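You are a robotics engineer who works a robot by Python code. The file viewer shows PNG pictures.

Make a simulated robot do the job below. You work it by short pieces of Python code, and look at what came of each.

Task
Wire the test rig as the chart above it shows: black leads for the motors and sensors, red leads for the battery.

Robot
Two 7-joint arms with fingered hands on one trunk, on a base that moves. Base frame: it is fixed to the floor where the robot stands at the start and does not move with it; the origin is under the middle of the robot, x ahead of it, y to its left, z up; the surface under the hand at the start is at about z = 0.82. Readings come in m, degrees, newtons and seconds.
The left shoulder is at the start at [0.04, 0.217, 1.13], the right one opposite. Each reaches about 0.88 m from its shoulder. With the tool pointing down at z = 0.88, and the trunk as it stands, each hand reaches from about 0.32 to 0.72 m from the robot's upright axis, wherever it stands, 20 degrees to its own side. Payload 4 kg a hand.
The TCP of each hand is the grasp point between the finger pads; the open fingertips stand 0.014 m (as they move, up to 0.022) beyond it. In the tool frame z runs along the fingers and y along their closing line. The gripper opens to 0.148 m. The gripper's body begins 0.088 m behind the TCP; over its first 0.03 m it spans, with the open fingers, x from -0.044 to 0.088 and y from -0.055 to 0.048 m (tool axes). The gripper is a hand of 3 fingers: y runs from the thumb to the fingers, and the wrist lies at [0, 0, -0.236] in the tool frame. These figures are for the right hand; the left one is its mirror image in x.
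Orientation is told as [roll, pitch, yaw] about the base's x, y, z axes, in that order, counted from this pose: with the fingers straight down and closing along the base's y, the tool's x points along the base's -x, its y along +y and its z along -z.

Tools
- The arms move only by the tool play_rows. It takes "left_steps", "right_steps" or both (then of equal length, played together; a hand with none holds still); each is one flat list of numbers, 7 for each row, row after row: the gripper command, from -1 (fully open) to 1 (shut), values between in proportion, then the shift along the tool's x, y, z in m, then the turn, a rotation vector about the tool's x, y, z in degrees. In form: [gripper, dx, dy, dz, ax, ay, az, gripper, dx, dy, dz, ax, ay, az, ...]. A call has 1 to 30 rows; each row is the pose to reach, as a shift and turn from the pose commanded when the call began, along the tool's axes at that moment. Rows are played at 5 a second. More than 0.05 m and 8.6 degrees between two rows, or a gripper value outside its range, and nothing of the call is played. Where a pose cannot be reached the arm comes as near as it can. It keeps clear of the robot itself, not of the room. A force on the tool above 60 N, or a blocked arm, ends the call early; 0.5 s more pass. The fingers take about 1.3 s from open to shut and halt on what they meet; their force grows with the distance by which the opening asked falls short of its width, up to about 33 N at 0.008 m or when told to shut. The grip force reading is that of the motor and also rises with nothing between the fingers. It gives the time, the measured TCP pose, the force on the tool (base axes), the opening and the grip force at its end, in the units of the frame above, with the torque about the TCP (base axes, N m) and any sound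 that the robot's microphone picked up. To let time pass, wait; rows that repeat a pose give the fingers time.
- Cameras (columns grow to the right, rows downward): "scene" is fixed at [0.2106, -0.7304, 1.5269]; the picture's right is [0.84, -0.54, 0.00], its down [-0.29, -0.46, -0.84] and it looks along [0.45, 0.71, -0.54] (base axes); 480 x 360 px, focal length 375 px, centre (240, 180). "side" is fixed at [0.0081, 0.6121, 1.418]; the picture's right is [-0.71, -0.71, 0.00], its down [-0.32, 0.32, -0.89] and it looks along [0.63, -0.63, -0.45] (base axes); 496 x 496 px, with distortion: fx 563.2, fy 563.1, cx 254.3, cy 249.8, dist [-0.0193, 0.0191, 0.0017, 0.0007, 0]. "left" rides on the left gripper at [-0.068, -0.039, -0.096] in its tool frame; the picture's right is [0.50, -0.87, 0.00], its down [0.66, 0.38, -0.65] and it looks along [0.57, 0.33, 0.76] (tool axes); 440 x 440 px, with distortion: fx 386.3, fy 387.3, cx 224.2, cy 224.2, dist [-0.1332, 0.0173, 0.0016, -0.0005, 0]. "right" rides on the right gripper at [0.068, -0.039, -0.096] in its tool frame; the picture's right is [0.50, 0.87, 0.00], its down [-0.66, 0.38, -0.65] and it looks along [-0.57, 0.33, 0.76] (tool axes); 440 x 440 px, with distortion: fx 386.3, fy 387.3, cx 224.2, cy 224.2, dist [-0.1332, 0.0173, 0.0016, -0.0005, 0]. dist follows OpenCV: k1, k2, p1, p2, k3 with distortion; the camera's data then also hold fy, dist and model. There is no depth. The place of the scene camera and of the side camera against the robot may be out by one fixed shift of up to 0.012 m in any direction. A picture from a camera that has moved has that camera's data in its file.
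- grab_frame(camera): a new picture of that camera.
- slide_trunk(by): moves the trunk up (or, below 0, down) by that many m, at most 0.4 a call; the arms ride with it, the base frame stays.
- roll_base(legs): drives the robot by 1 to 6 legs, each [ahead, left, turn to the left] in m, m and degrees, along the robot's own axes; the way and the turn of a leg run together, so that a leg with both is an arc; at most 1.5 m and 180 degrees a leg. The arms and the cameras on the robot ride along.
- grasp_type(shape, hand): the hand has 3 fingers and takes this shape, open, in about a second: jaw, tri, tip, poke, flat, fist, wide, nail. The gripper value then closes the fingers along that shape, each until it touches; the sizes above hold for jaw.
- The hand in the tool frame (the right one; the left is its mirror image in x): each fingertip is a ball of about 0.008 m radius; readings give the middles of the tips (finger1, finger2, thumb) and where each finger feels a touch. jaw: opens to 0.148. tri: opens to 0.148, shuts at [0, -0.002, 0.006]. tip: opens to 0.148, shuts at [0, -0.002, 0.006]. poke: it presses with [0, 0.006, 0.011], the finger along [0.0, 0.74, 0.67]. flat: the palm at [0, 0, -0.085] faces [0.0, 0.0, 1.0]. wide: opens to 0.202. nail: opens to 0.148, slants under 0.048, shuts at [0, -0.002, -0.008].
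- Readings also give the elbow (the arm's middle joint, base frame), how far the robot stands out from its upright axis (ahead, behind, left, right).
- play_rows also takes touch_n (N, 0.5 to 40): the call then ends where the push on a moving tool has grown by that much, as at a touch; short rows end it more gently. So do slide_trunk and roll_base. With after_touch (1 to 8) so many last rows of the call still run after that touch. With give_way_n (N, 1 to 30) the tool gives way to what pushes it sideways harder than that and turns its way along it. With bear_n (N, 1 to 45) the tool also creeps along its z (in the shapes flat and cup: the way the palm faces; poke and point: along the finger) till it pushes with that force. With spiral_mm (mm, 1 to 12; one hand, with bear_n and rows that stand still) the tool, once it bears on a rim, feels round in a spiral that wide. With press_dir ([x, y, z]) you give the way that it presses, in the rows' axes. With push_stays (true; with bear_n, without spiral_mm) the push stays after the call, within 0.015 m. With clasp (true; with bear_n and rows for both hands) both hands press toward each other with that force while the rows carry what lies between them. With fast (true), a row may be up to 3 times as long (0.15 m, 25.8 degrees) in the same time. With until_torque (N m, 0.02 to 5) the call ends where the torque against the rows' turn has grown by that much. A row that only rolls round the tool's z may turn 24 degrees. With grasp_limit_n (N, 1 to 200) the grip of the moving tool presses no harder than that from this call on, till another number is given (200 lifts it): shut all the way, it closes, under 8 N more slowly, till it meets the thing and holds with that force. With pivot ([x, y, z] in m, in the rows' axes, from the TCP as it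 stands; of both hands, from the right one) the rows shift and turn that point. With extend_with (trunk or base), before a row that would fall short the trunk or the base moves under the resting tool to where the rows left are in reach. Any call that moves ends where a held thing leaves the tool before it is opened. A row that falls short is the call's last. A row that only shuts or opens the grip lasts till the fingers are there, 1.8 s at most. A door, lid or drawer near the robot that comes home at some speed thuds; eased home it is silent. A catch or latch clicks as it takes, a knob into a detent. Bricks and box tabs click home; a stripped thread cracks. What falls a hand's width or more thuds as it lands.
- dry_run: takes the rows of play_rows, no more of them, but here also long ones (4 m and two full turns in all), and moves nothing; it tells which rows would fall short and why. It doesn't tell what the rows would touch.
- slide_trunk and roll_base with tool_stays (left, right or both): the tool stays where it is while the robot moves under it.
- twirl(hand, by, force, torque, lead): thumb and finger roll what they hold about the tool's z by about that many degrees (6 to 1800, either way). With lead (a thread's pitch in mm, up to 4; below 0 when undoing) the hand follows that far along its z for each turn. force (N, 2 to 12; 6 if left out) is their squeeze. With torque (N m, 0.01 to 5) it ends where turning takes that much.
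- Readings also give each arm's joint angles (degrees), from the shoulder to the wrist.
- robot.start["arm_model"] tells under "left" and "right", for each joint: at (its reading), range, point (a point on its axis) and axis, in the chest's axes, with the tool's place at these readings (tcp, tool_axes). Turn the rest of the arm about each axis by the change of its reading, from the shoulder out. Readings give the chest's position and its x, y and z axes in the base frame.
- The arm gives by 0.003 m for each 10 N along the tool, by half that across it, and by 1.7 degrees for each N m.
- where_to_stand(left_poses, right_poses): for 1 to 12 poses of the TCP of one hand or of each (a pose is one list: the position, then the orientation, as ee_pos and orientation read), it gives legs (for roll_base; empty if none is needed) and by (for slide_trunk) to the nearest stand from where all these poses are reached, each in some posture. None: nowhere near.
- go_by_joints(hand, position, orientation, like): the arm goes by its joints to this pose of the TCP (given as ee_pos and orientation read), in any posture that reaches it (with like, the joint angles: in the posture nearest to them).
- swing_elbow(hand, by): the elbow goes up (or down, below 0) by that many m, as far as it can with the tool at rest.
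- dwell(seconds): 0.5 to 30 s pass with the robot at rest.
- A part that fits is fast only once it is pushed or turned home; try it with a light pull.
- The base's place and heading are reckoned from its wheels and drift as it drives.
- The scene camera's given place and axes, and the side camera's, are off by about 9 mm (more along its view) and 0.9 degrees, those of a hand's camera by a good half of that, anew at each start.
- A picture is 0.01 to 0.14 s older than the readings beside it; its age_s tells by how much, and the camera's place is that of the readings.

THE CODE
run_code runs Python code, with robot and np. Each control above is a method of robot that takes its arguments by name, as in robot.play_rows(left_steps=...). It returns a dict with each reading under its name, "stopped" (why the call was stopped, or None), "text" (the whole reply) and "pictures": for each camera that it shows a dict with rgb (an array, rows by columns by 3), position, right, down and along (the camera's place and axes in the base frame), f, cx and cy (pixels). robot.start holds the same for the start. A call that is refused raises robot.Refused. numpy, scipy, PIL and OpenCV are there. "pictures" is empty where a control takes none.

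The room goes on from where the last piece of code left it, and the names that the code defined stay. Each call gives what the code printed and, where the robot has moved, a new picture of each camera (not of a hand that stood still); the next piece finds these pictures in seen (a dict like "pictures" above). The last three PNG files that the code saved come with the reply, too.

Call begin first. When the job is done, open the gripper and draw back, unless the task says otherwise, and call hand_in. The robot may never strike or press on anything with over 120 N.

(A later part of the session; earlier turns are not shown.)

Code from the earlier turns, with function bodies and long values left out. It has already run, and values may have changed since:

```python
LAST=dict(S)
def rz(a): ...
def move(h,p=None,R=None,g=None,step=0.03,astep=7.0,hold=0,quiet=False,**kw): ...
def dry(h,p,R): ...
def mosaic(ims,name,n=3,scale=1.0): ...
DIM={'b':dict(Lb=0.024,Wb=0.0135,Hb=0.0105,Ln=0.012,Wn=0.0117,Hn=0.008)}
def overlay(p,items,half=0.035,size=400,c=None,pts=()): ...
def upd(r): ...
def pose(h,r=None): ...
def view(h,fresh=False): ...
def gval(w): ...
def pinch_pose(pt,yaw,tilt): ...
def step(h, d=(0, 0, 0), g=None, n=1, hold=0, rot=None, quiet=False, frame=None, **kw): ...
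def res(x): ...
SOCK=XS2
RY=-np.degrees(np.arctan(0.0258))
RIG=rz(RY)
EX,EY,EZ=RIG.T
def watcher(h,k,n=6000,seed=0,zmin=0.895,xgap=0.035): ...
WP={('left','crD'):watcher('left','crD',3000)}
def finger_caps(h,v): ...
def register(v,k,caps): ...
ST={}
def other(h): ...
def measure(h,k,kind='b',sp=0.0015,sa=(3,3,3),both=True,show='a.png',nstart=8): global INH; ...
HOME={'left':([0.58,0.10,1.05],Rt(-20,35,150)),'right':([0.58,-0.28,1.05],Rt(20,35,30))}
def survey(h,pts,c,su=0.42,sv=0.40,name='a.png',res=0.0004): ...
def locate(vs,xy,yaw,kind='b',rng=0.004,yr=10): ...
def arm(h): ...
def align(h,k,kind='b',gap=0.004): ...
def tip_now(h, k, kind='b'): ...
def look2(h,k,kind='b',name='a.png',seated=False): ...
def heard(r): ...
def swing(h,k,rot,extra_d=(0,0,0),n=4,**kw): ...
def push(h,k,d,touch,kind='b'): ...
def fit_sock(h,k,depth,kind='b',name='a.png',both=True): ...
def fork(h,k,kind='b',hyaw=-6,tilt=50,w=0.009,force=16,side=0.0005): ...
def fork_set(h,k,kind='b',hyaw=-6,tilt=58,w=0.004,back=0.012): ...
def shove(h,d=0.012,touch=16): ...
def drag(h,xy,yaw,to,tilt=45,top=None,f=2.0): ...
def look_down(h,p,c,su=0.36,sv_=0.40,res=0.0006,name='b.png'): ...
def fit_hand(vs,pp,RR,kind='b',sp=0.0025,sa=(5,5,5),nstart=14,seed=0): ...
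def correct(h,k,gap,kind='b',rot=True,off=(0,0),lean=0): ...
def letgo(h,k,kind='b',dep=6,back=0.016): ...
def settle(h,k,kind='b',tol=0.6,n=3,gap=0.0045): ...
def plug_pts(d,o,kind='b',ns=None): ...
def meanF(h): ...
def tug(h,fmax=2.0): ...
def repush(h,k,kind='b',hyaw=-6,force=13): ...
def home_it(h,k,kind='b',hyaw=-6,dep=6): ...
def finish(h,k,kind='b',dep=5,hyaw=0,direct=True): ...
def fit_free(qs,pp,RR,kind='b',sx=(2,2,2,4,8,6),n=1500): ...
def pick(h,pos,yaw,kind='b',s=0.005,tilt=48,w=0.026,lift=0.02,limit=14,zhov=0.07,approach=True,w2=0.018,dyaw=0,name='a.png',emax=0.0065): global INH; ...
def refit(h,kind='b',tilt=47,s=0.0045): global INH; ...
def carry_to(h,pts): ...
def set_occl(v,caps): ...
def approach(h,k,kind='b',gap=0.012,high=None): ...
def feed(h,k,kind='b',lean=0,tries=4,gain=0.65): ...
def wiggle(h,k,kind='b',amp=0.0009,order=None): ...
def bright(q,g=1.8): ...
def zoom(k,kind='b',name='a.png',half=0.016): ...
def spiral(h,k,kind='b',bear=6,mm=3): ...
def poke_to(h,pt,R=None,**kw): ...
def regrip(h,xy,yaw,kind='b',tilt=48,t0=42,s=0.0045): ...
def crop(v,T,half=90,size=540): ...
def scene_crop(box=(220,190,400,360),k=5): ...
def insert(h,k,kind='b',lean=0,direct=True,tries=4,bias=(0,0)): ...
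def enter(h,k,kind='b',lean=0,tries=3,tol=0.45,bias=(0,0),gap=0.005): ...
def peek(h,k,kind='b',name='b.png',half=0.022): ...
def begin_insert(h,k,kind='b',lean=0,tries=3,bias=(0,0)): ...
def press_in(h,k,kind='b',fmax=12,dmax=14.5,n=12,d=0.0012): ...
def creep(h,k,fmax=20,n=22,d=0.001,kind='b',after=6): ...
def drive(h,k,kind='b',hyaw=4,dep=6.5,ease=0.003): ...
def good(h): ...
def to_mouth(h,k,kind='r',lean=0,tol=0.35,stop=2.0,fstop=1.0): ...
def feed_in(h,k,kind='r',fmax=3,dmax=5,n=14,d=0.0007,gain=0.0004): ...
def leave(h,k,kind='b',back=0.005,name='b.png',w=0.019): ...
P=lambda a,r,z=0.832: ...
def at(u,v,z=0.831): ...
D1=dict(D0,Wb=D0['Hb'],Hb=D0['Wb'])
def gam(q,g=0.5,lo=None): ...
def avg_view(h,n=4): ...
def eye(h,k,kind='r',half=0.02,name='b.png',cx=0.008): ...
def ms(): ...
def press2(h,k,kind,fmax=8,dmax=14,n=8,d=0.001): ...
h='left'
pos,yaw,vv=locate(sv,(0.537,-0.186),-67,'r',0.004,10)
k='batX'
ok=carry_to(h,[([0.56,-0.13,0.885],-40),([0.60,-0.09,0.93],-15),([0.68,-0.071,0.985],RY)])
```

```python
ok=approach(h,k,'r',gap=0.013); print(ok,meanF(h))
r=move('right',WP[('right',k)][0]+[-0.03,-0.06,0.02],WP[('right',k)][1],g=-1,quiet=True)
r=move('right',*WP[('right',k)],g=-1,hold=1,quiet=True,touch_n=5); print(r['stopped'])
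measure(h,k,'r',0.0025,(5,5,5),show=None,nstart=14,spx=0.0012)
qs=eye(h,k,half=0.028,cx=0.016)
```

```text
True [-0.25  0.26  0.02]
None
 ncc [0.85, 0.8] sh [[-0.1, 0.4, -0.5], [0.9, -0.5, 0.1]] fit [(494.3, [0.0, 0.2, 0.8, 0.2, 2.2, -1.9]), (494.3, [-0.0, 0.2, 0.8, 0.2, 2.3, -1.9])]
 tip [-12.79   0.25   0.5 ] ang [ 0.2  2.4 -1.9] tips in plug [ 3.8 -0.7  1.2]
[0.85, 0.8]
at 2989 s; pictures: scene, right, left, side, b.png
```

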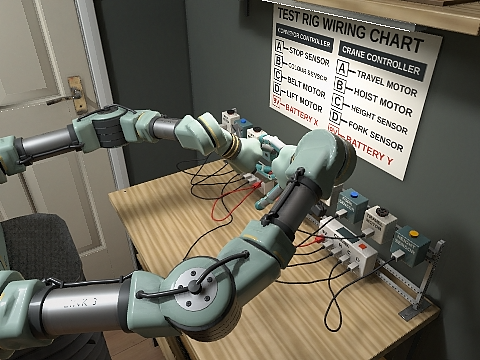

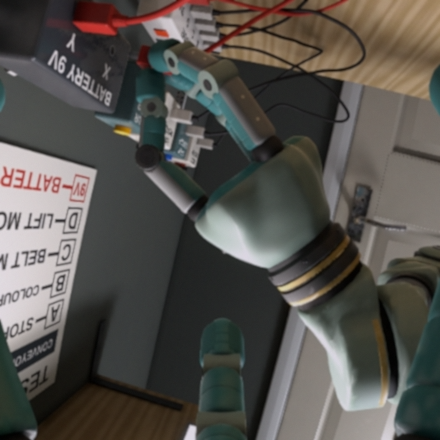

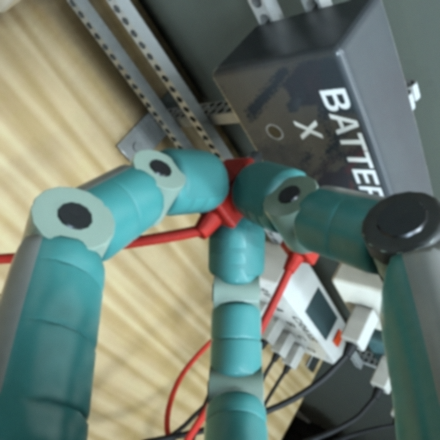

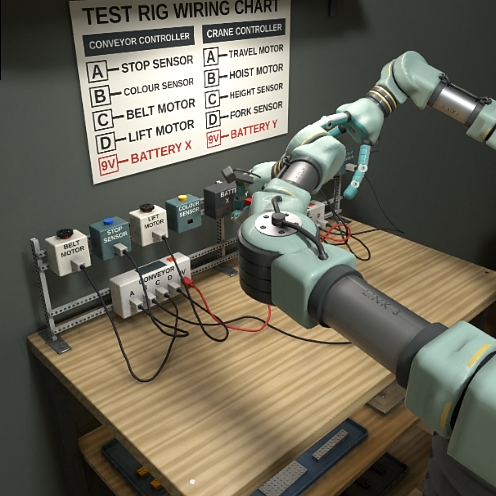

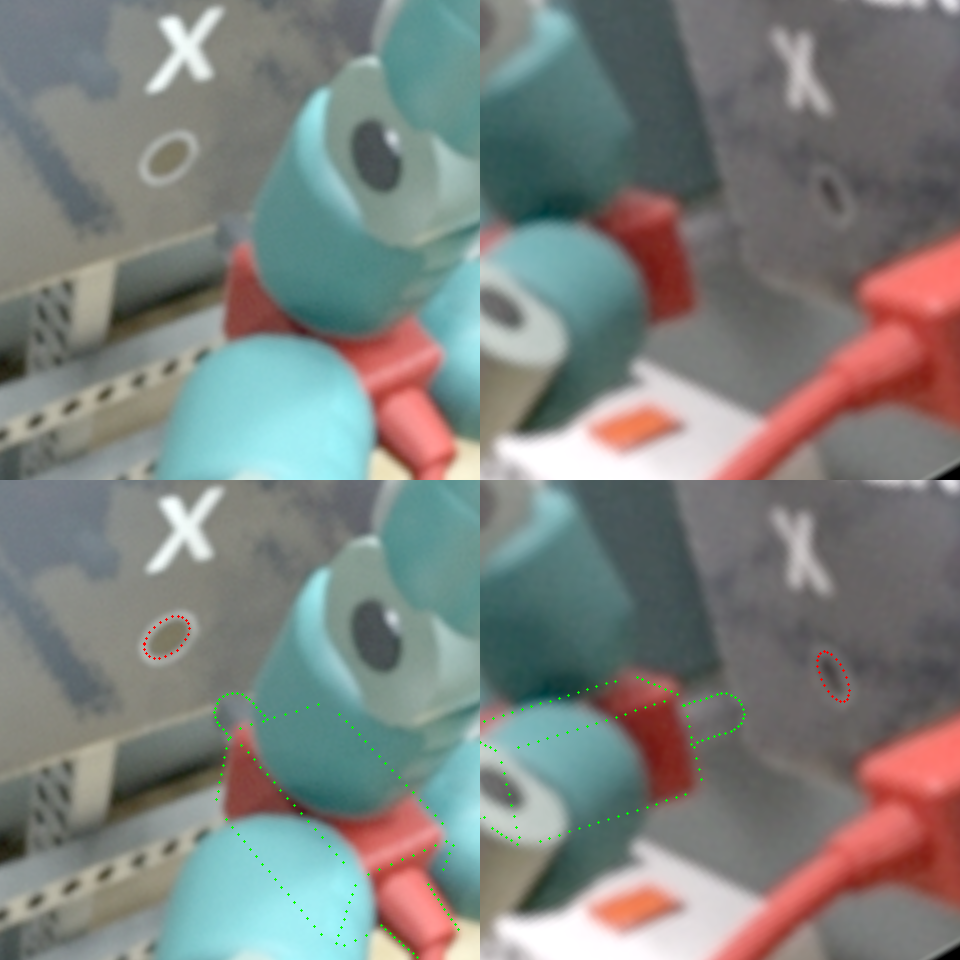

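```python
DIM['r']=D1
measure(h,k,'r',0.0015,(4,4,4),show=None,nstart=12,spx=0.0008)
correct(h,k,0.0065,'r'); measure(h,k,'r',show=None,spx=0.0004); print(meanF(h))
qs=eye(h,k,half=0.024,cx=0.012)
```

```text
ncc [0.85, 0.8] sh [[-0.1, 0.4, -0.5], [0.9, -0.5, 0.1]] fit [(530.5, [0.2, 0.2, -0.0, -7.8, -0.1, 0.2]), (528.8, [0.2, 0.4, -0.0, -6.6, -0.6, 0.8])]
 tip [-12.57   0.47   0.49] ang [-7.5  2.4 -1.6] tips in plug [ 3.6 -1.   1.1]
 ncc [0.89, 0.81] sh [[0.3, -1.3, 1.0], [0.9, -0.4, 0.2]] fit [(549.3, [0.6, -0.6, -1.5, -0.7, 1.2, -0.2]), (549.3, [0.6, -0.7, -1.5, -0.7, 1.3, -0.2])]
 tip [-7.04  0.04  0.27] ang [-0.9  1.2 -0.2] tips in plug [ 2.9 -0.5  2.1]
[ 0.06 -0.15 -0.29]
[0.86, 0.78]
at 2991 s; pictures: scene, left, side, b.png
```

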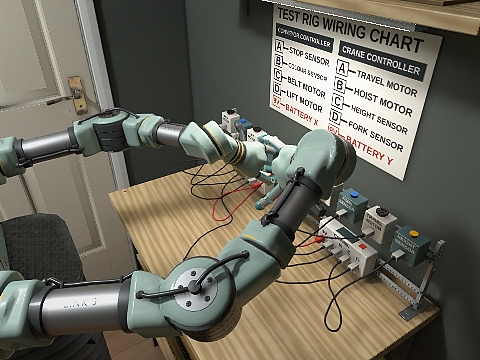

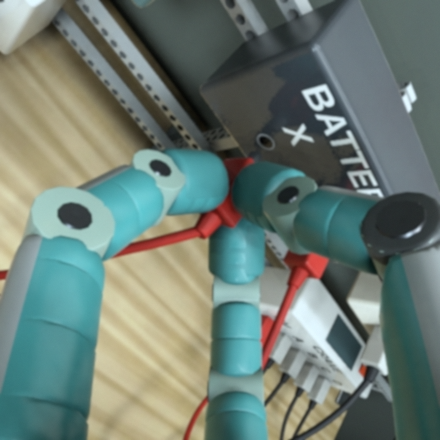

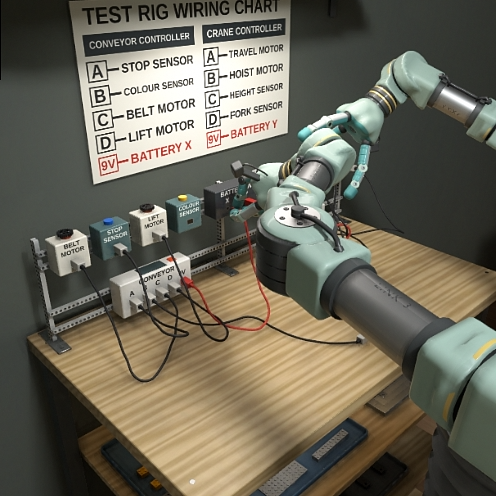

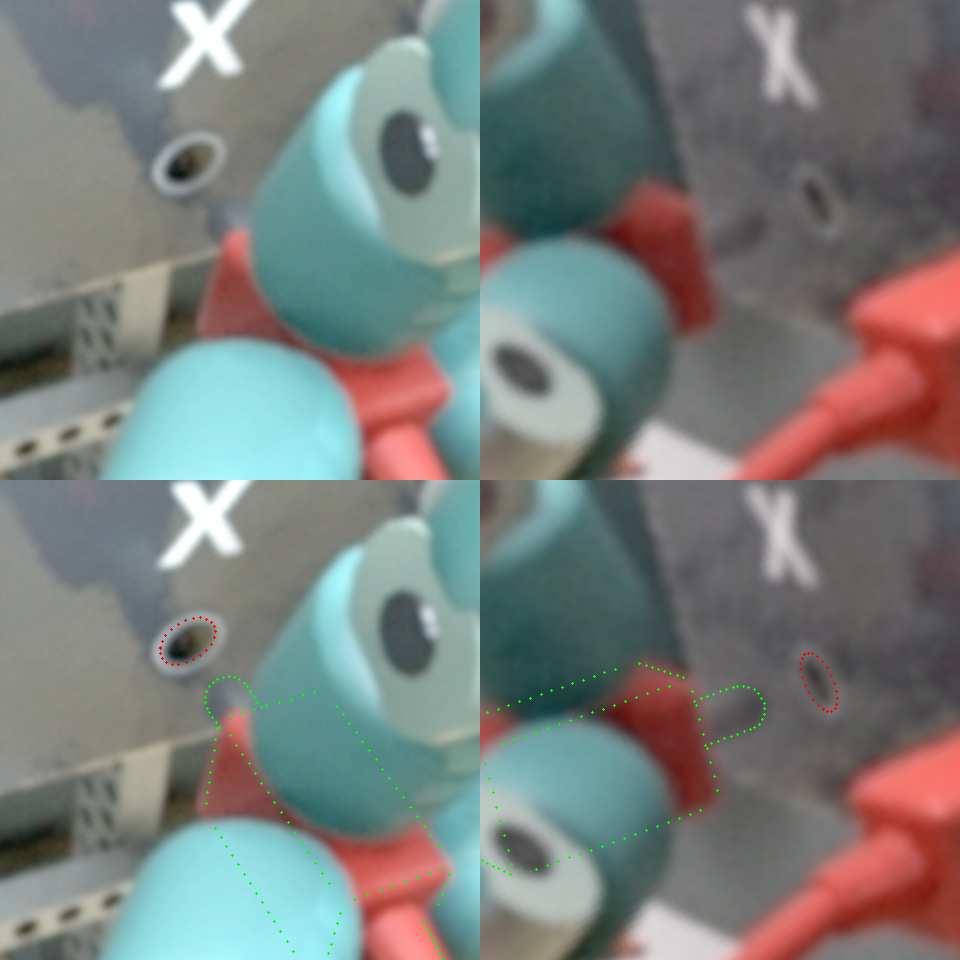

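```python
kind='r'
for j in range(7):
    e=ST['e'].copy()
    if e[0]>-2.4 and max(abs(e[1:]))<0.35*(1 if j<4 else 1.5): break
    dx=np.clip(-1.6-e[0],-2,2.0)
    step(h,(EX*dx-0.6*(EY*e[1]+EZ*e[2]))/1000,n=3,hold=2,quiet=True); ms(); print(meanF(h))
qs=eye(h,k,half=0.016,cx=0.005,name='a.png')
ST['off']=ST['tp']-(pose(h)[0]+np.array(LAST[h+'_ee_pos']))/2
for i in range(9):
    r=step(h,EX*0.0007,n=1,hold=4,quiet=True); F=RIG.T@meanF(h); t=tip_now(h,k,kind); print('  F',F.round(1),'tip',t.round(1),LAST[h+'_width'])
    if r['stopped'] or F[0]<-1.1 or t[0]>3.5: break
qs=eye(h,k,half=0.016,cx=0.005); print(tip_now(h,k,'r'),good(h))
```

```text
ncc [0.9, 0.8] sh [[-0.3, 0.2, -0.4], [0.9, -0.5, 0.1]] fit [(538.5, [-0.1, 0.4, 0.5, -0.2, -0.4, 0.3]), (538.5, [-0.1, 0.4, 0.5, -0.1, -0.4, 0.3])]
 tip [-5.35  0.16 -0.24] ang [-1.1  0.8  0. ] tips in plug [ 3.  -0.7  1.7]
[ 0.07  0.13 -0.01]
 ncc [0.9, 0.8] sh [[-0.4, -0.9, 0.2], [0.9, -0.5, 0.1]] fit [(559.6, [0.2, -0.4, -0.5, -0.4, 0.4, -0.4]), (559.6, [0.2, -0.4, -0.5, -0.4, 0.4, -0.4])]
 tip [-4.69  0.39 -0.1 ] ang [-1.5  1.1 -0.4] tips in plug [ 2.8 -0.5  2.1]
[ 0.15  0.37 -0.43]
 ncc [0.9, 0.82] sh [[-0.5, 0.1, -0.5], [0.9, -0.4, 0.1]] fit [(551.1, [0.0, 0.5, 0.7, 0.2, 1.0, 0.5]), (549.7, [-0.0, 0.3, 0.7, -0.7, 1.3, 0.1])]
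 tip [-0.6   0.42 -0.58] ang [-1.3  2.1  0.2] tips in plug [ 2.8 -0.7  0.9]
[ 0.11  0.01 -0.33]
 ncc [0.9, 0.82] sh [[-0.1, 0.6, -0.4], [0.9, -0.5, 0.1]] fit [(554.9, [0.0, -0.2, -0.3, -0.8, 1.0, -0.4]), (554.8, [0.0, -0.2, -0.3, -0.8, 1.0, -0.4])]
 tip [-0.94  0.11 -1.11] ang [-2.2  3.1 -0.3] tips in plug [ 2.7 -0.7  0.8]
[-0.32  0.56 -0.45]
 ncc [0.88, 0.82] sh [[0.5, 0.1, 0.3], [1.0, -0.5, 0.1]] fit [(561.0, [-0.1, 0.1, 0.1, -0.2, 0.3, -0.1]), (561.0, [-0.1, 0.1, 0.1, -0.2, 0.3, -0.1])]
 tip [-1.53 -0.6   0.2 ] ang [-2.3  3.4 -0.4] tips in plug [ 2.8 -0.8  0.6]
[ 0.35  0.43 -0.05]
 ncc [0.89, 0.81] sh [[0.4, -0.3, 0.5], [0.9, -0.5, 0.1]] fit [(564.5, [0.0, -0.2, -0.3, 0.0, -0.1, -0.2]), (564.5, [0.0, -0.2, -0.3, 0.1, -0.1, -0.3])]
 tip [-1.45 -0.29 -0.44] ang [-2.3  3.3 -0.6] tips in plug [ 2.8 -0.7  0.9]
[ 0.57  0.57 -0.12]
[0.83, 0.74]
  F [-0.2 -0.  -0. ] tip [-1.6 -1.8  0. ] 0.0111
  F [-0.   0.2 -0.2] tip [-1.2  0.3 -1.4] 0.0111
  F [0.3 0.1 0.1] tip [ 0.6 -0.6 -0.8] 0.0111
  F [ 0.1 -0.1 -0.2] tip [ 0.4 -0.3 -1.1] 0.0111
  F [-0.2  0.1  0. ] tip [ 1.1  0.7 -0.7] 0.0111
  F [-1.   0.5 -0.1] tip [ 2.5 -0.1 -0.9] 0.011
  F [-1.7  0.3 -0. ] tip [ 2.7  0.2 -0.6] 0.011
[0.78, 0.71]
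[ 2.6594  0.2041 -0.5677] True
at 3006 s; pictures: scene, left, side, a.png, b.png
```

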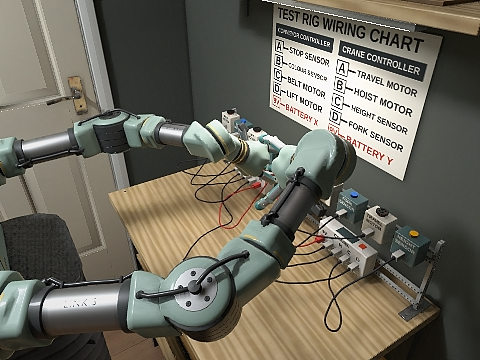

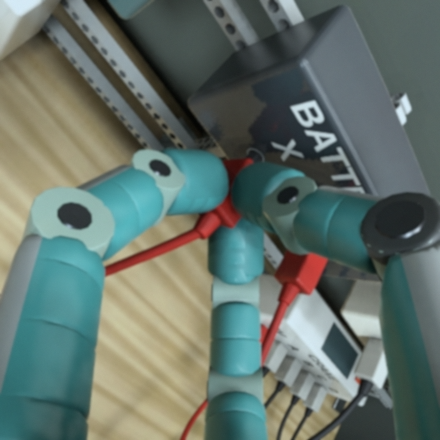

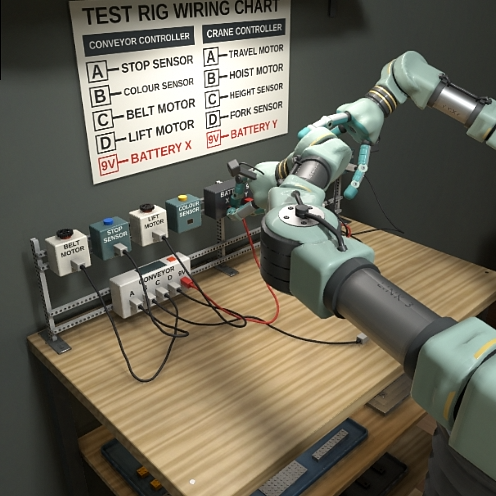

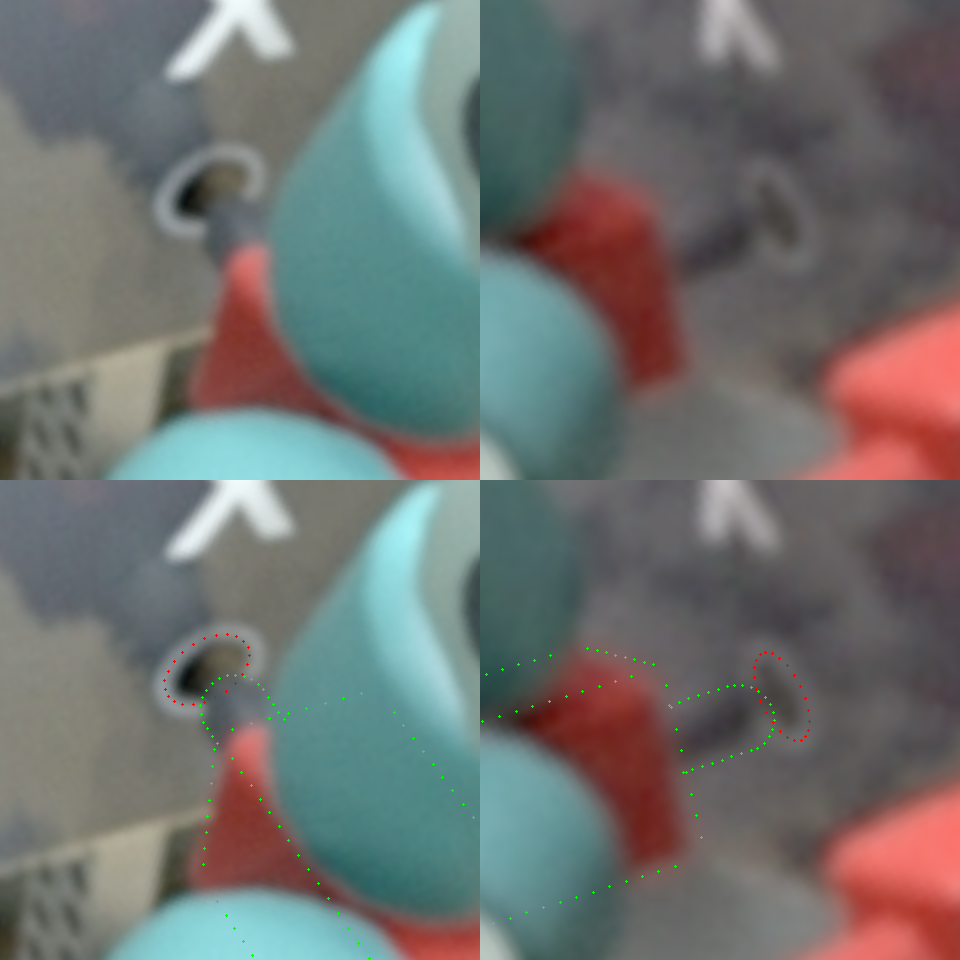

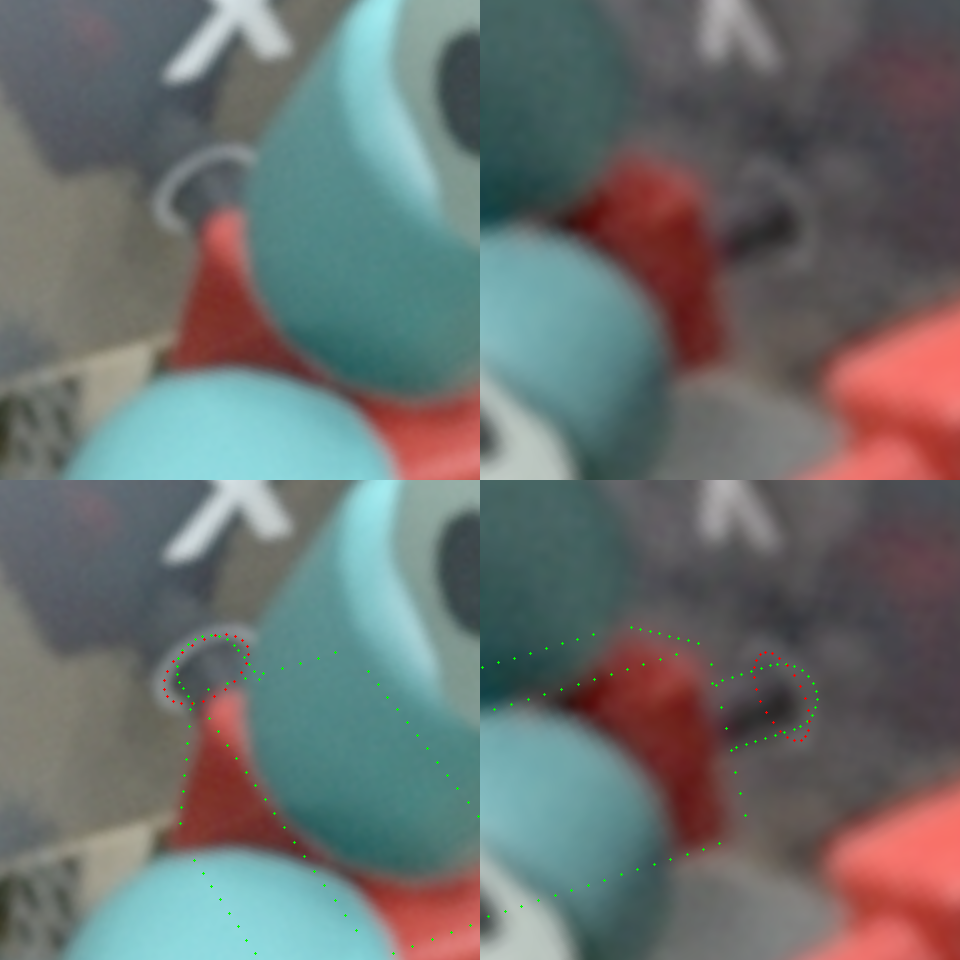

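```python
feed_in(h,k,fmax=5,dmax=8,n=8)
measure(h,k,'r',sp=0.001,sa=(3,3,3),show=None,nstart=8,spx=0.0008)
qs=eye(h,k,half=0.022,cx=0.008); print(tip_now(h,k,'r'),good(h))
```

```text
F [-1.3 -0.2 -0.4] tip [ 2.7  0.3 -0.6] 0.011 gap 0.0129 []
  F [-2.4 -0.1 -0. ] tip [ 4.2 -0.  -1. ] 0.011 gap 0.013 []
  F [-3.1  0.1  0.1] tip [ 3.7 -0.6 -1.7] 0.011 gap 0.013 []
  F [-3.4  0.  -0. ] tip [ 4.2 -0.8 -1.7] 0.011 gap 0.013 []
  F [-4.2  0.3  0.7] tip [ 4.2 -0.9 -1.7] 0.011 gap 0.013 []
  F [-4.9  0.3  0.6] tip [ 5.9 -0.5 -1.6] 0.011 gap 0.013 []
  F [-6.   0.9  0.8] tip [ 5.3 -0.8 -1.2] 0.0111 gap 0.013 []
 ncc [0.87, 0.85] sh [[-0.8, -0.5, -0.3], [-0.3, 0.1, -0.0]] fit [(530.3, [-1.0, 0.3, -0.3, -0.1, 0.4, -0.1]), (530.3, [-1.0, 0.3, -0.3, -0.1, 0.4, -0.1])]
 tip [ 4.93 -0.42 -1.17] ang [-2.2  3.8 -0.8] tips in plug [ 3.4 -0.7  0.8]
[0.76, 0.71]
[ 4.2905 -0.5539 -1.488 ] True
at 3014 s; pictures: scene, left, side, b.png
```

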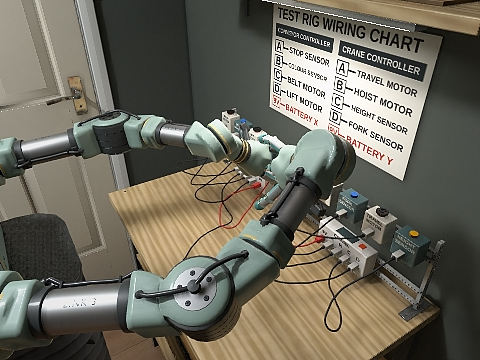

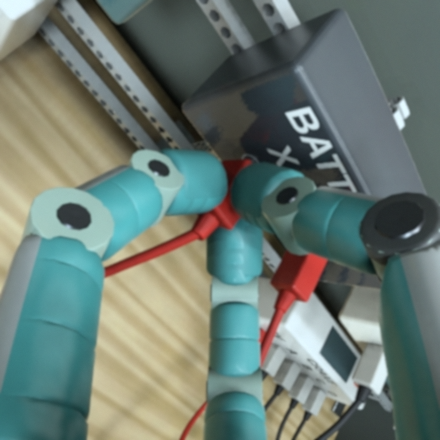

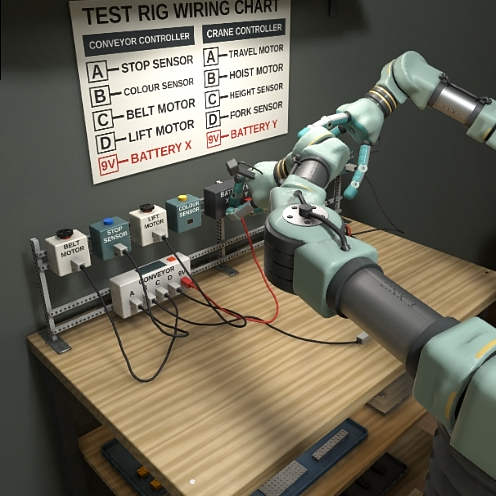

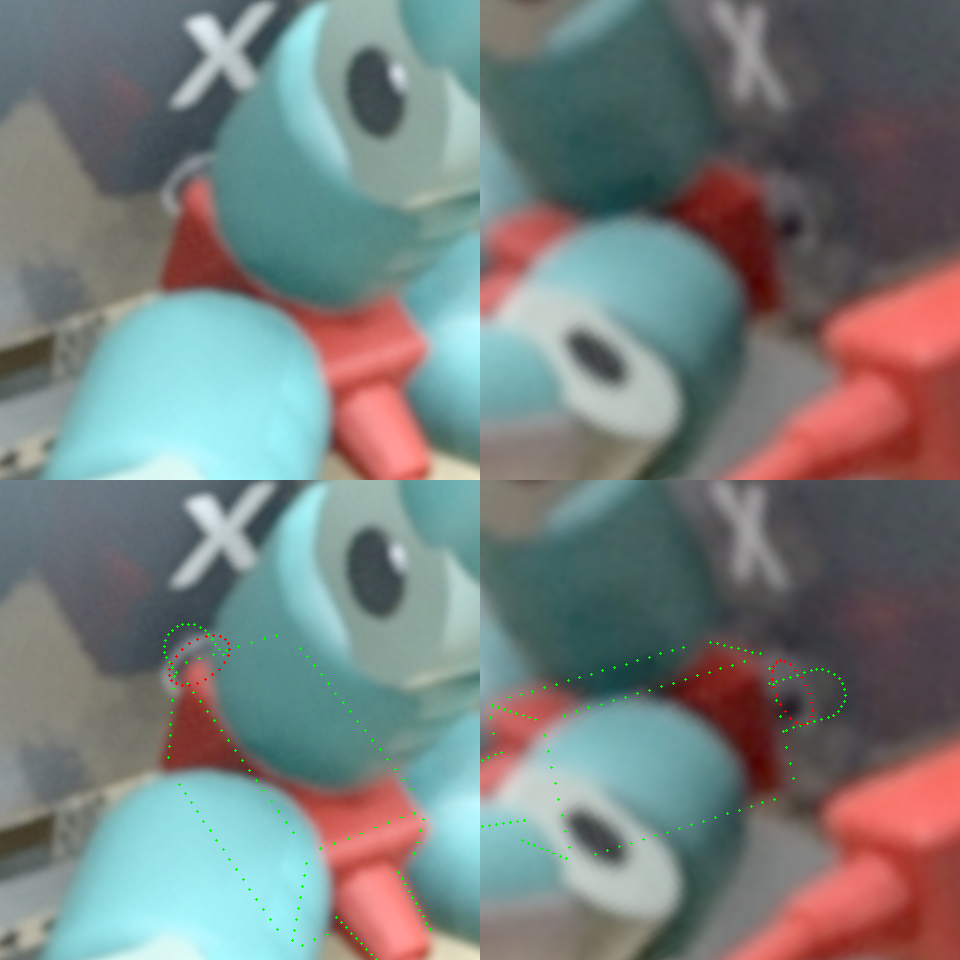

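```python
sn=press2(h,k,kind,fmax=13,n=9)
if not sn:
    measure(h,k,'r',sp=0.001,sa=(3,3,3),show=None,nstart=8,spx=0.0012)
qs=eye(h,k,half=0.022,cx=0.008); print(tip_now(h,k,'r'),good(h),sn)
```

```text
F [-5.7  0.8  0.4] tip [ 4.3 -0.6 -1.5] 0.0111 gap 0.013 [[-0.0108, 0.0056, 0.005], [0.0113, 0.0056, 0.0047], [0.0002, -0.0074, 0.0038]] []
  F [-7.   1.   0.3] tip [ 5.6 -0.5 -0.1] 0.0113 gap 0.0133 [[-0.0115, 0.0062, 0.0048], [0.0113, 0.0056, 0.0047], [0.0002, -0.0074, 0.0038]] []
  F [-8.1  1.2  0.6] tip [ 7.  -2.  -1.1] 0.0115 gap 0.0135 [[-0.0115, 0.0062, 0.0048], [0.0107, 0.0059, 0.004], [0.0002, -0.0074, 0.0038]] []
  F [-9.   0.9  0.5] tip [ 7.2 -1.9 -0.9] 0.0115 gap 0.0135 [[-0.0115, 0.0062, 0.0048], [0.0107, 0.0059, 0.004], [0.0002, -0.0074, 0.0038]] []
  F [-6.6  0.5  0.8] tip [ 8.9 -1.1 -1.6] 0.0116 gap 0.0137 [[-0.0115, 0.0062, 0.0048], [0.0121, 0.0063, 0.0044], [0.0002, -0.0074, 0.0038]] []
  >> heard: snap
  F [-6.6  0.2  0.2] tip [ 9.4 -0.4 -1. ] 0.0116 gap 0.0137 [[-0.0115, 0.0062, 0.0048], [0.0121, 0.0063, 0.0044], [0.0002, -0.0074, 0.0038]] ['heard: snap']
  F [-6.9  0.6  0.5] tip [11.3 -0.4 -0.9] 0.0116 gap 0.0137 [[-0.0115, 0.0062, 0.0048], [0.0121, 0.0063, 0.0044], [0.0002, -0.0074, 0.0038]] []
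  F [-9.4  1.6  0.5] tip [11.8 -0.7 -0.7] 0.0117 gap 0.0141 [[-0.0115, 0.0062, 0.0048], [0.0114, 0.0072, 0.0041], [0.0002, -0.0074, 0.0038]] []
[0.49, 0.55]
[11.7517 -0.6572 -0.6806] True True
at 3023 s; pictures: scene, left, side, b.png
```

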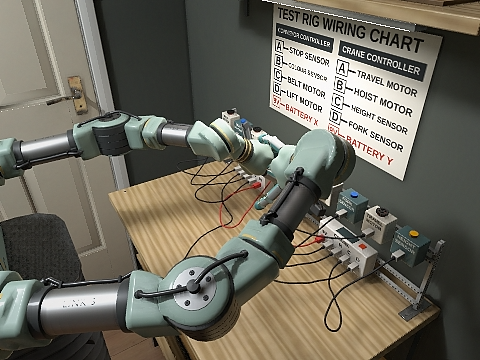

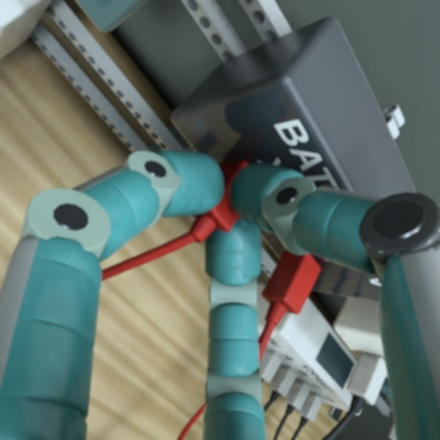

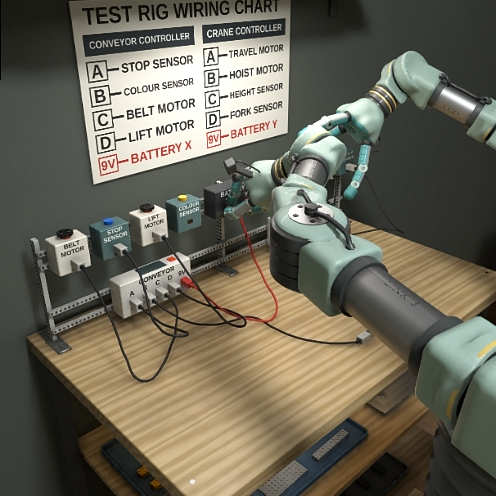

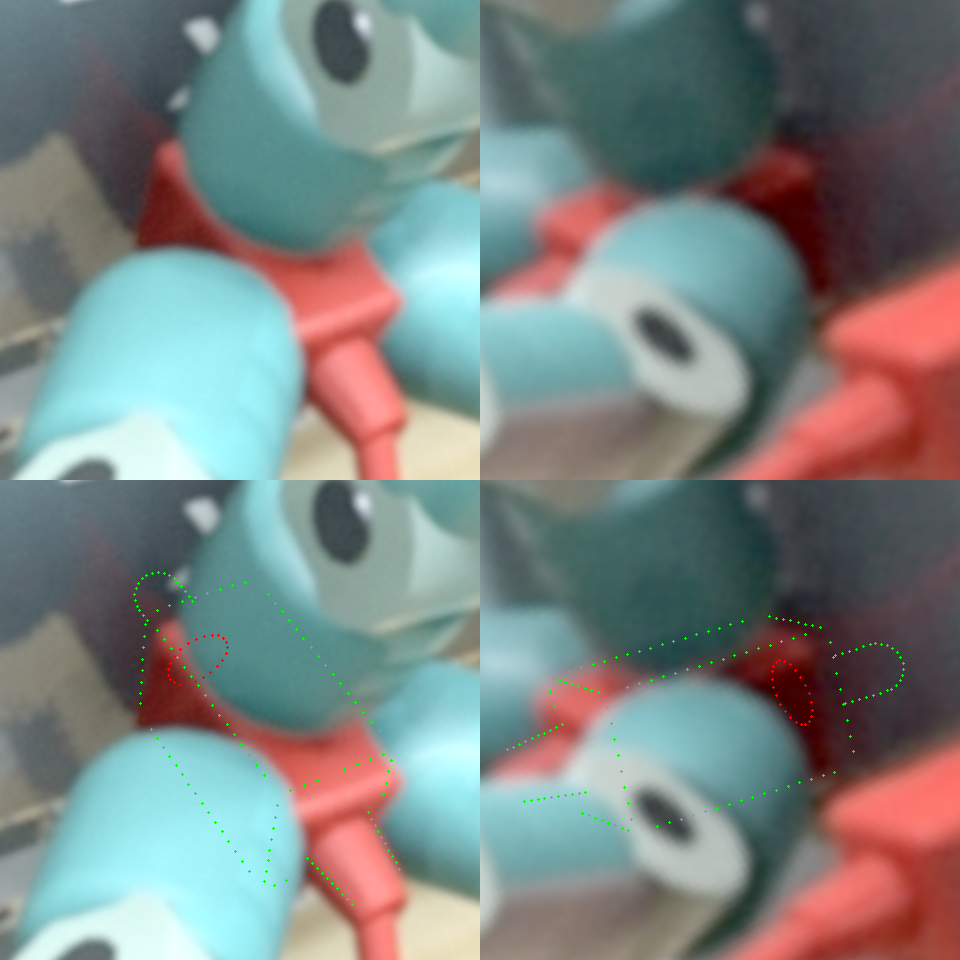

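```python
r=step(h,EX*0.0008,n=2,hold=3,quiet=True); print(RIG.T@meanF(h),tip_now(h,k,kind))
leave(h,k,'r',back=0.004,w=0.023)
vs=[view(h),view(other(h),True)]; qs=[register(v,k,finger_caps(h,vs[0])) for v in vs]
mosaic([overlay(gam(v),[],0.035,480,c=SOCK[k]-EX*0.012-EY*0.01) for v in qs],'a.png',2)
```

```text
[-10.8281   2.1114   0.38  ] [11.9157 -1.0646 -0.6524]
 eased [-3.4, 0.3, 0.3]
 left [-0.1, 1.0, -0.4] None
 in socket: depth 9.7 pitch 0.7 yaw -0.6 roll 4.5 ncc [0.86, 0.86]
at 3031 s; pictures: scene, left, side, b.png, a.png
```

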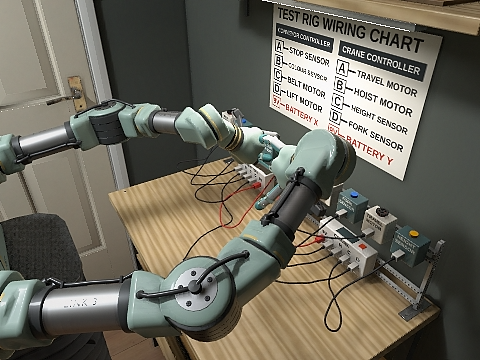

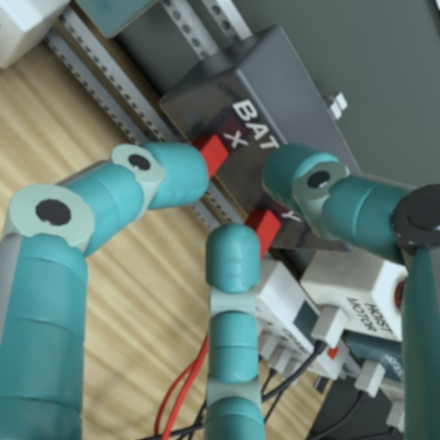

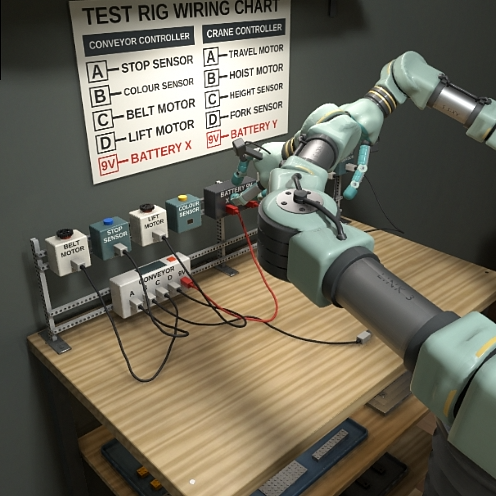

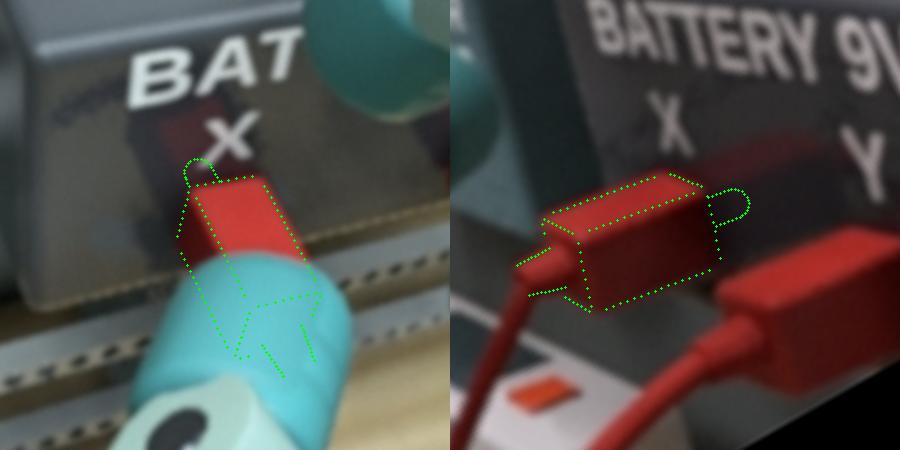

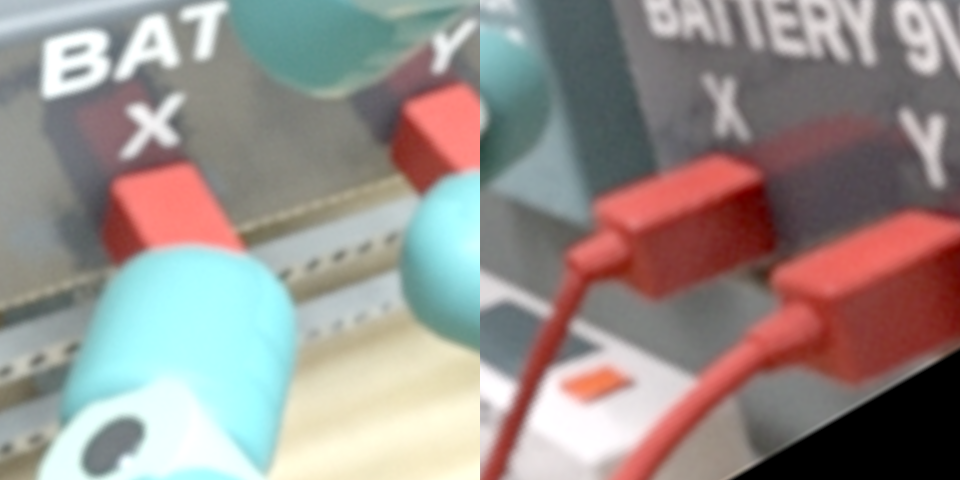

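```python
step('right',-EX*0.03-EY*0.07+EZ*0.02,n=5,quiet=True)
step('left',-EX*0.05+EZ*0.02,n=5,quiet=True)
move('right',[0.56,-0.40,1.08],HOME['right'][1],quiet=True)
move('left',[0.58,0.03,1.06],HOME['left'][1],quiet=True)
sv=survey('left',[[0.55,0.12,1.04],[0.47,0.06,1.0],[0.45,0.0,0.99]],(0.56,0.0),0.46,0.42,res=0.0005,name='a.png'); arm('left')
```

```text
left [108.8, 14.6, -84.6, 108.1, 134.1, -116.6, -47.1] elbow [0.381, 0.2786, 1.1912]
at 3043 s; pictures: scene, right, left, side, a.png
```

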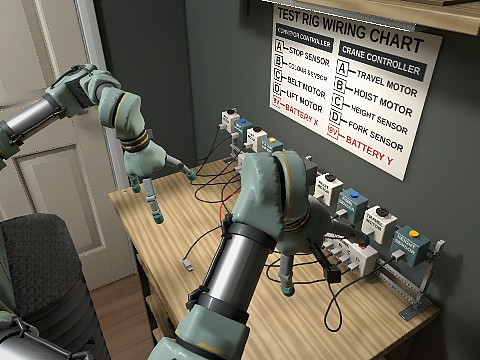

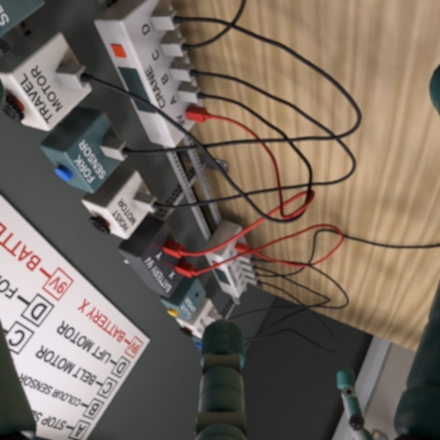

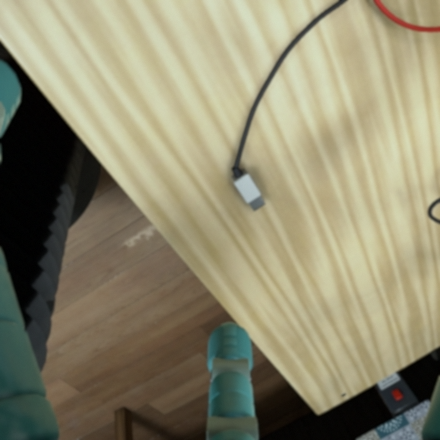

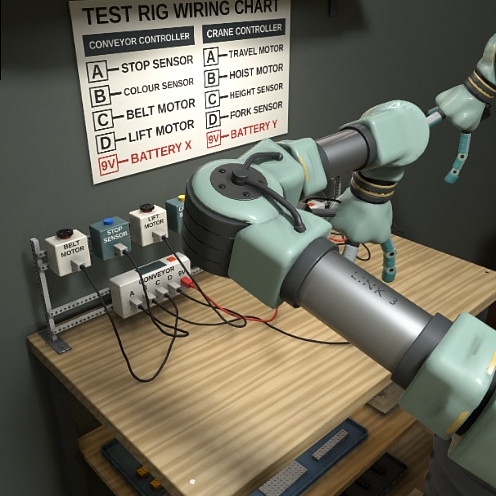

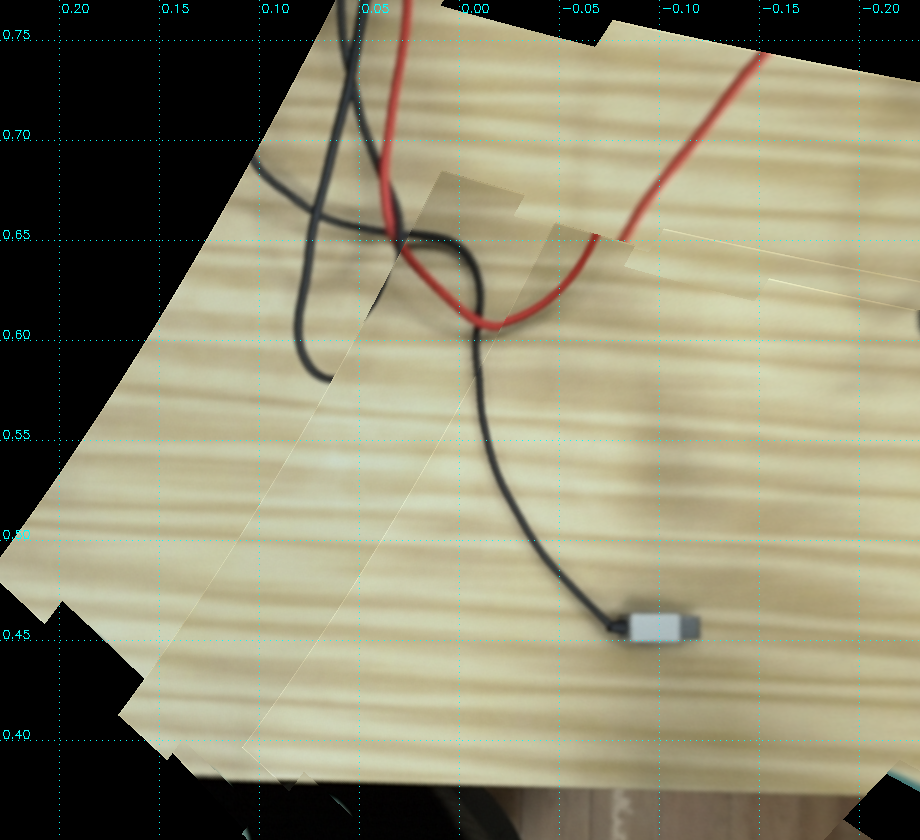

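```python
h='left';kind='b'
pos,yaw,vv=locate(sv,(0.456,-0.103),-90,'b',0.004,10)
mosaic([overlay(v,[(pos,rz(yaw),DIM['b'],'b')],0.035,450) for v in vv],'b.png',len(vv))
for dy in (0,15,25): print(dy,dry(h,*pinch_pose(pos+[0,0,0.0],yaw+dy,47))[:400])
print([j['range'] for j in robot.start['arm_model']['left']['joints']] if 'joints' in robot.start['arm_model']['left'] else robot.start['arm_model']['left'].keys())
```

```text
located [ 0.4557 -0.0818  0.8267] -89.1 1778 3
0 every row is in reach
left fingertips at the last pose, as now bent (base frame): [[0.525, -0.059, 0.801], [0.383, -0.061, 0.802], [0.456, -0.144, 0.891]]
15 every row is in reach
left fingertips at the last pose, as now bent (base frame): [[0.517, -0.042, 0.801], [0.38, -0.08, 0.802], [0.472, -0.142, 0.891]]
25 every row is in reach
left fingertips at the last pose, as now bent (base frame): [[0.509, -0.031, 0.801], [0.381, -0.093, 0.802], [0.482, -0.138, 0.891]]
dict_keys(['at', 'range', 'point', 'axis', 'slides', 'tcp', 'tool_axes'])
at 3043 s; pictures: scene, side, b.png
```

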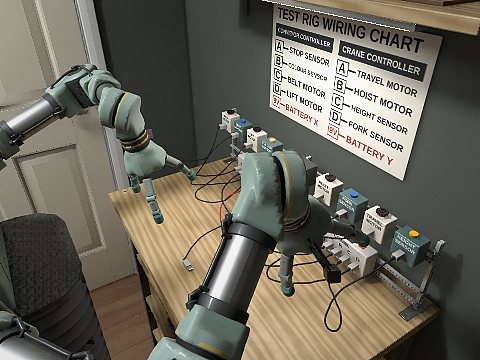

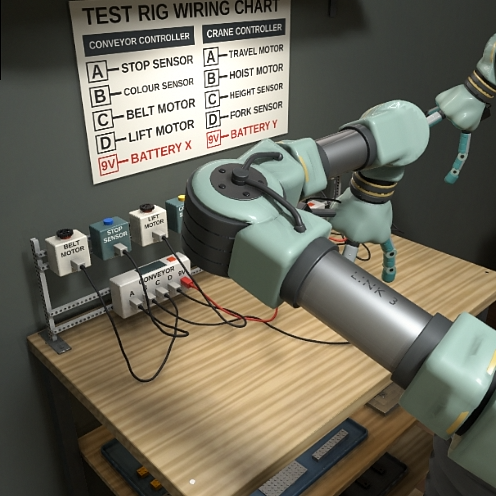

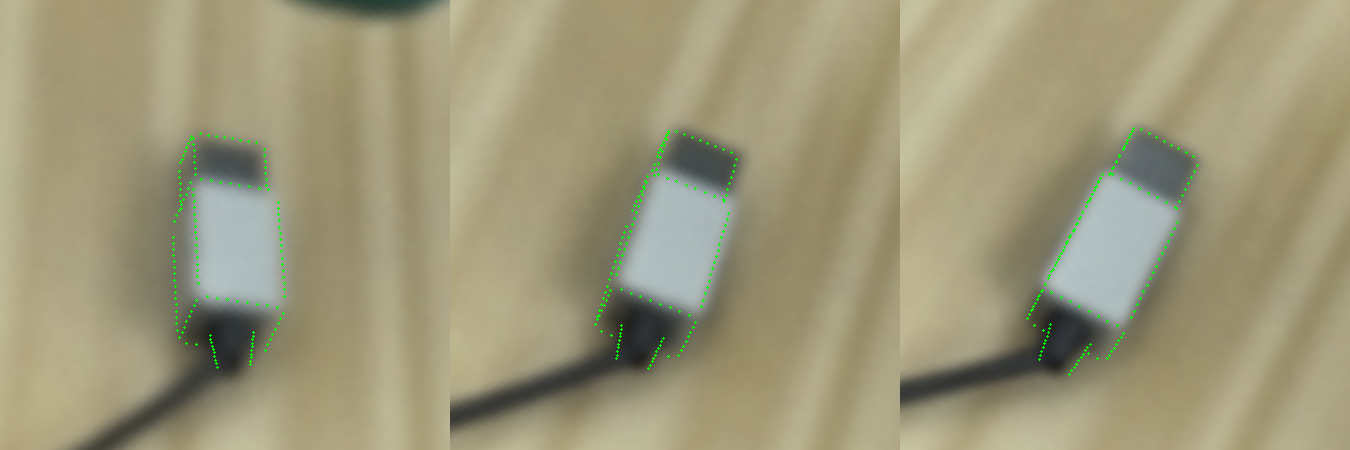

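```python
print(robot.start['arm_model']['left']['range'])
step(h,g=gval(0.024),hold=4,quiet=True)
move(h,*pinch_pose(pos+[0.02,0,0.13],-55,40),quiet=True); arm(h)
move(h,*pinch_pose(pos+[0,0,0.10],yaw+8,47),quiet=True); arm(h)
```

```text
[[-66.0, 170.0], [-23.0, 147.0], [-147.0, 147.0], [2.0, 144.0], [-164.0, 164.0], [-164.0, 164.0], [-172.0, 172.0]]
left [75.3, 13.7, -57.3, 116.8, 99.4, -111.1, -108.1] elbow [0.3943, 0.2762, 1.0008]
left [60.6, 15.2, -44.5, 114.1, 105.7, -103.2, -148.5] elbow [0.3637, 0.2907, 0.916]
at 3051 s; pictures: scene, left, side
```

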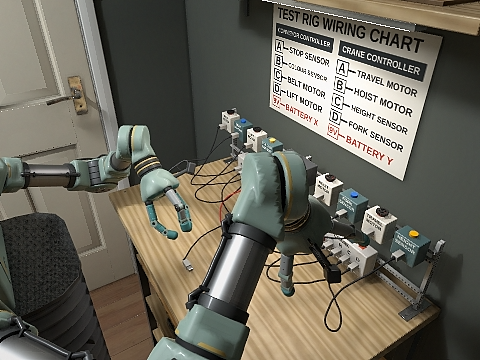

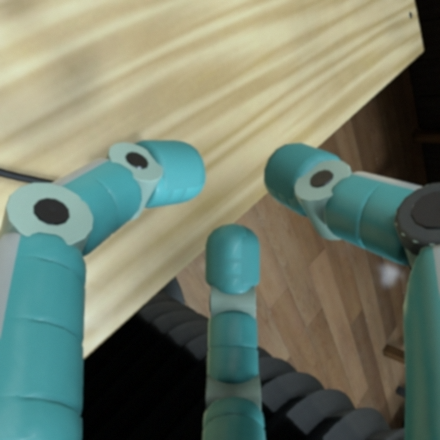

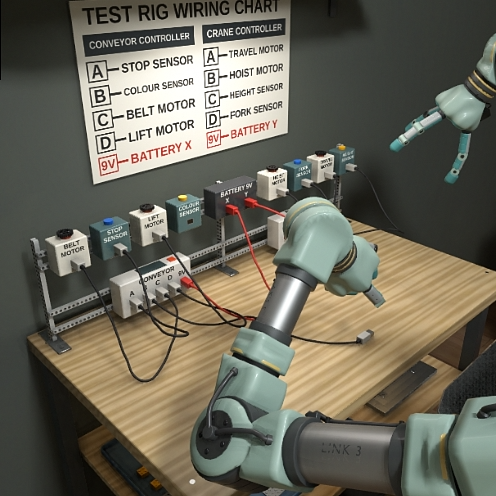

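```python
r=upd(robot.swing_elbow(hand=h,by=0.17)); print(r['stopped'],r['text'][:200]); arm(h)
```

```text
None t: 3052.5
left_ee_pos: [0.4573, -0.0836, 0.9365]
left_orientation: [-47.2, 0.3, 9.0]
left_contact_force: [-0.2, -0.7, 0.5]
left_torque: [0.01, 0.01, 0.01]
left_width: 0.024
left_finger_force: 0.1
left
left [91.6, 28.4, -88.0, 114.1, 101.4, -52.4, -159.7] elbow [0.3743, 0.3651, 1.0859]
at 3053 s; pictures: scene, side
```

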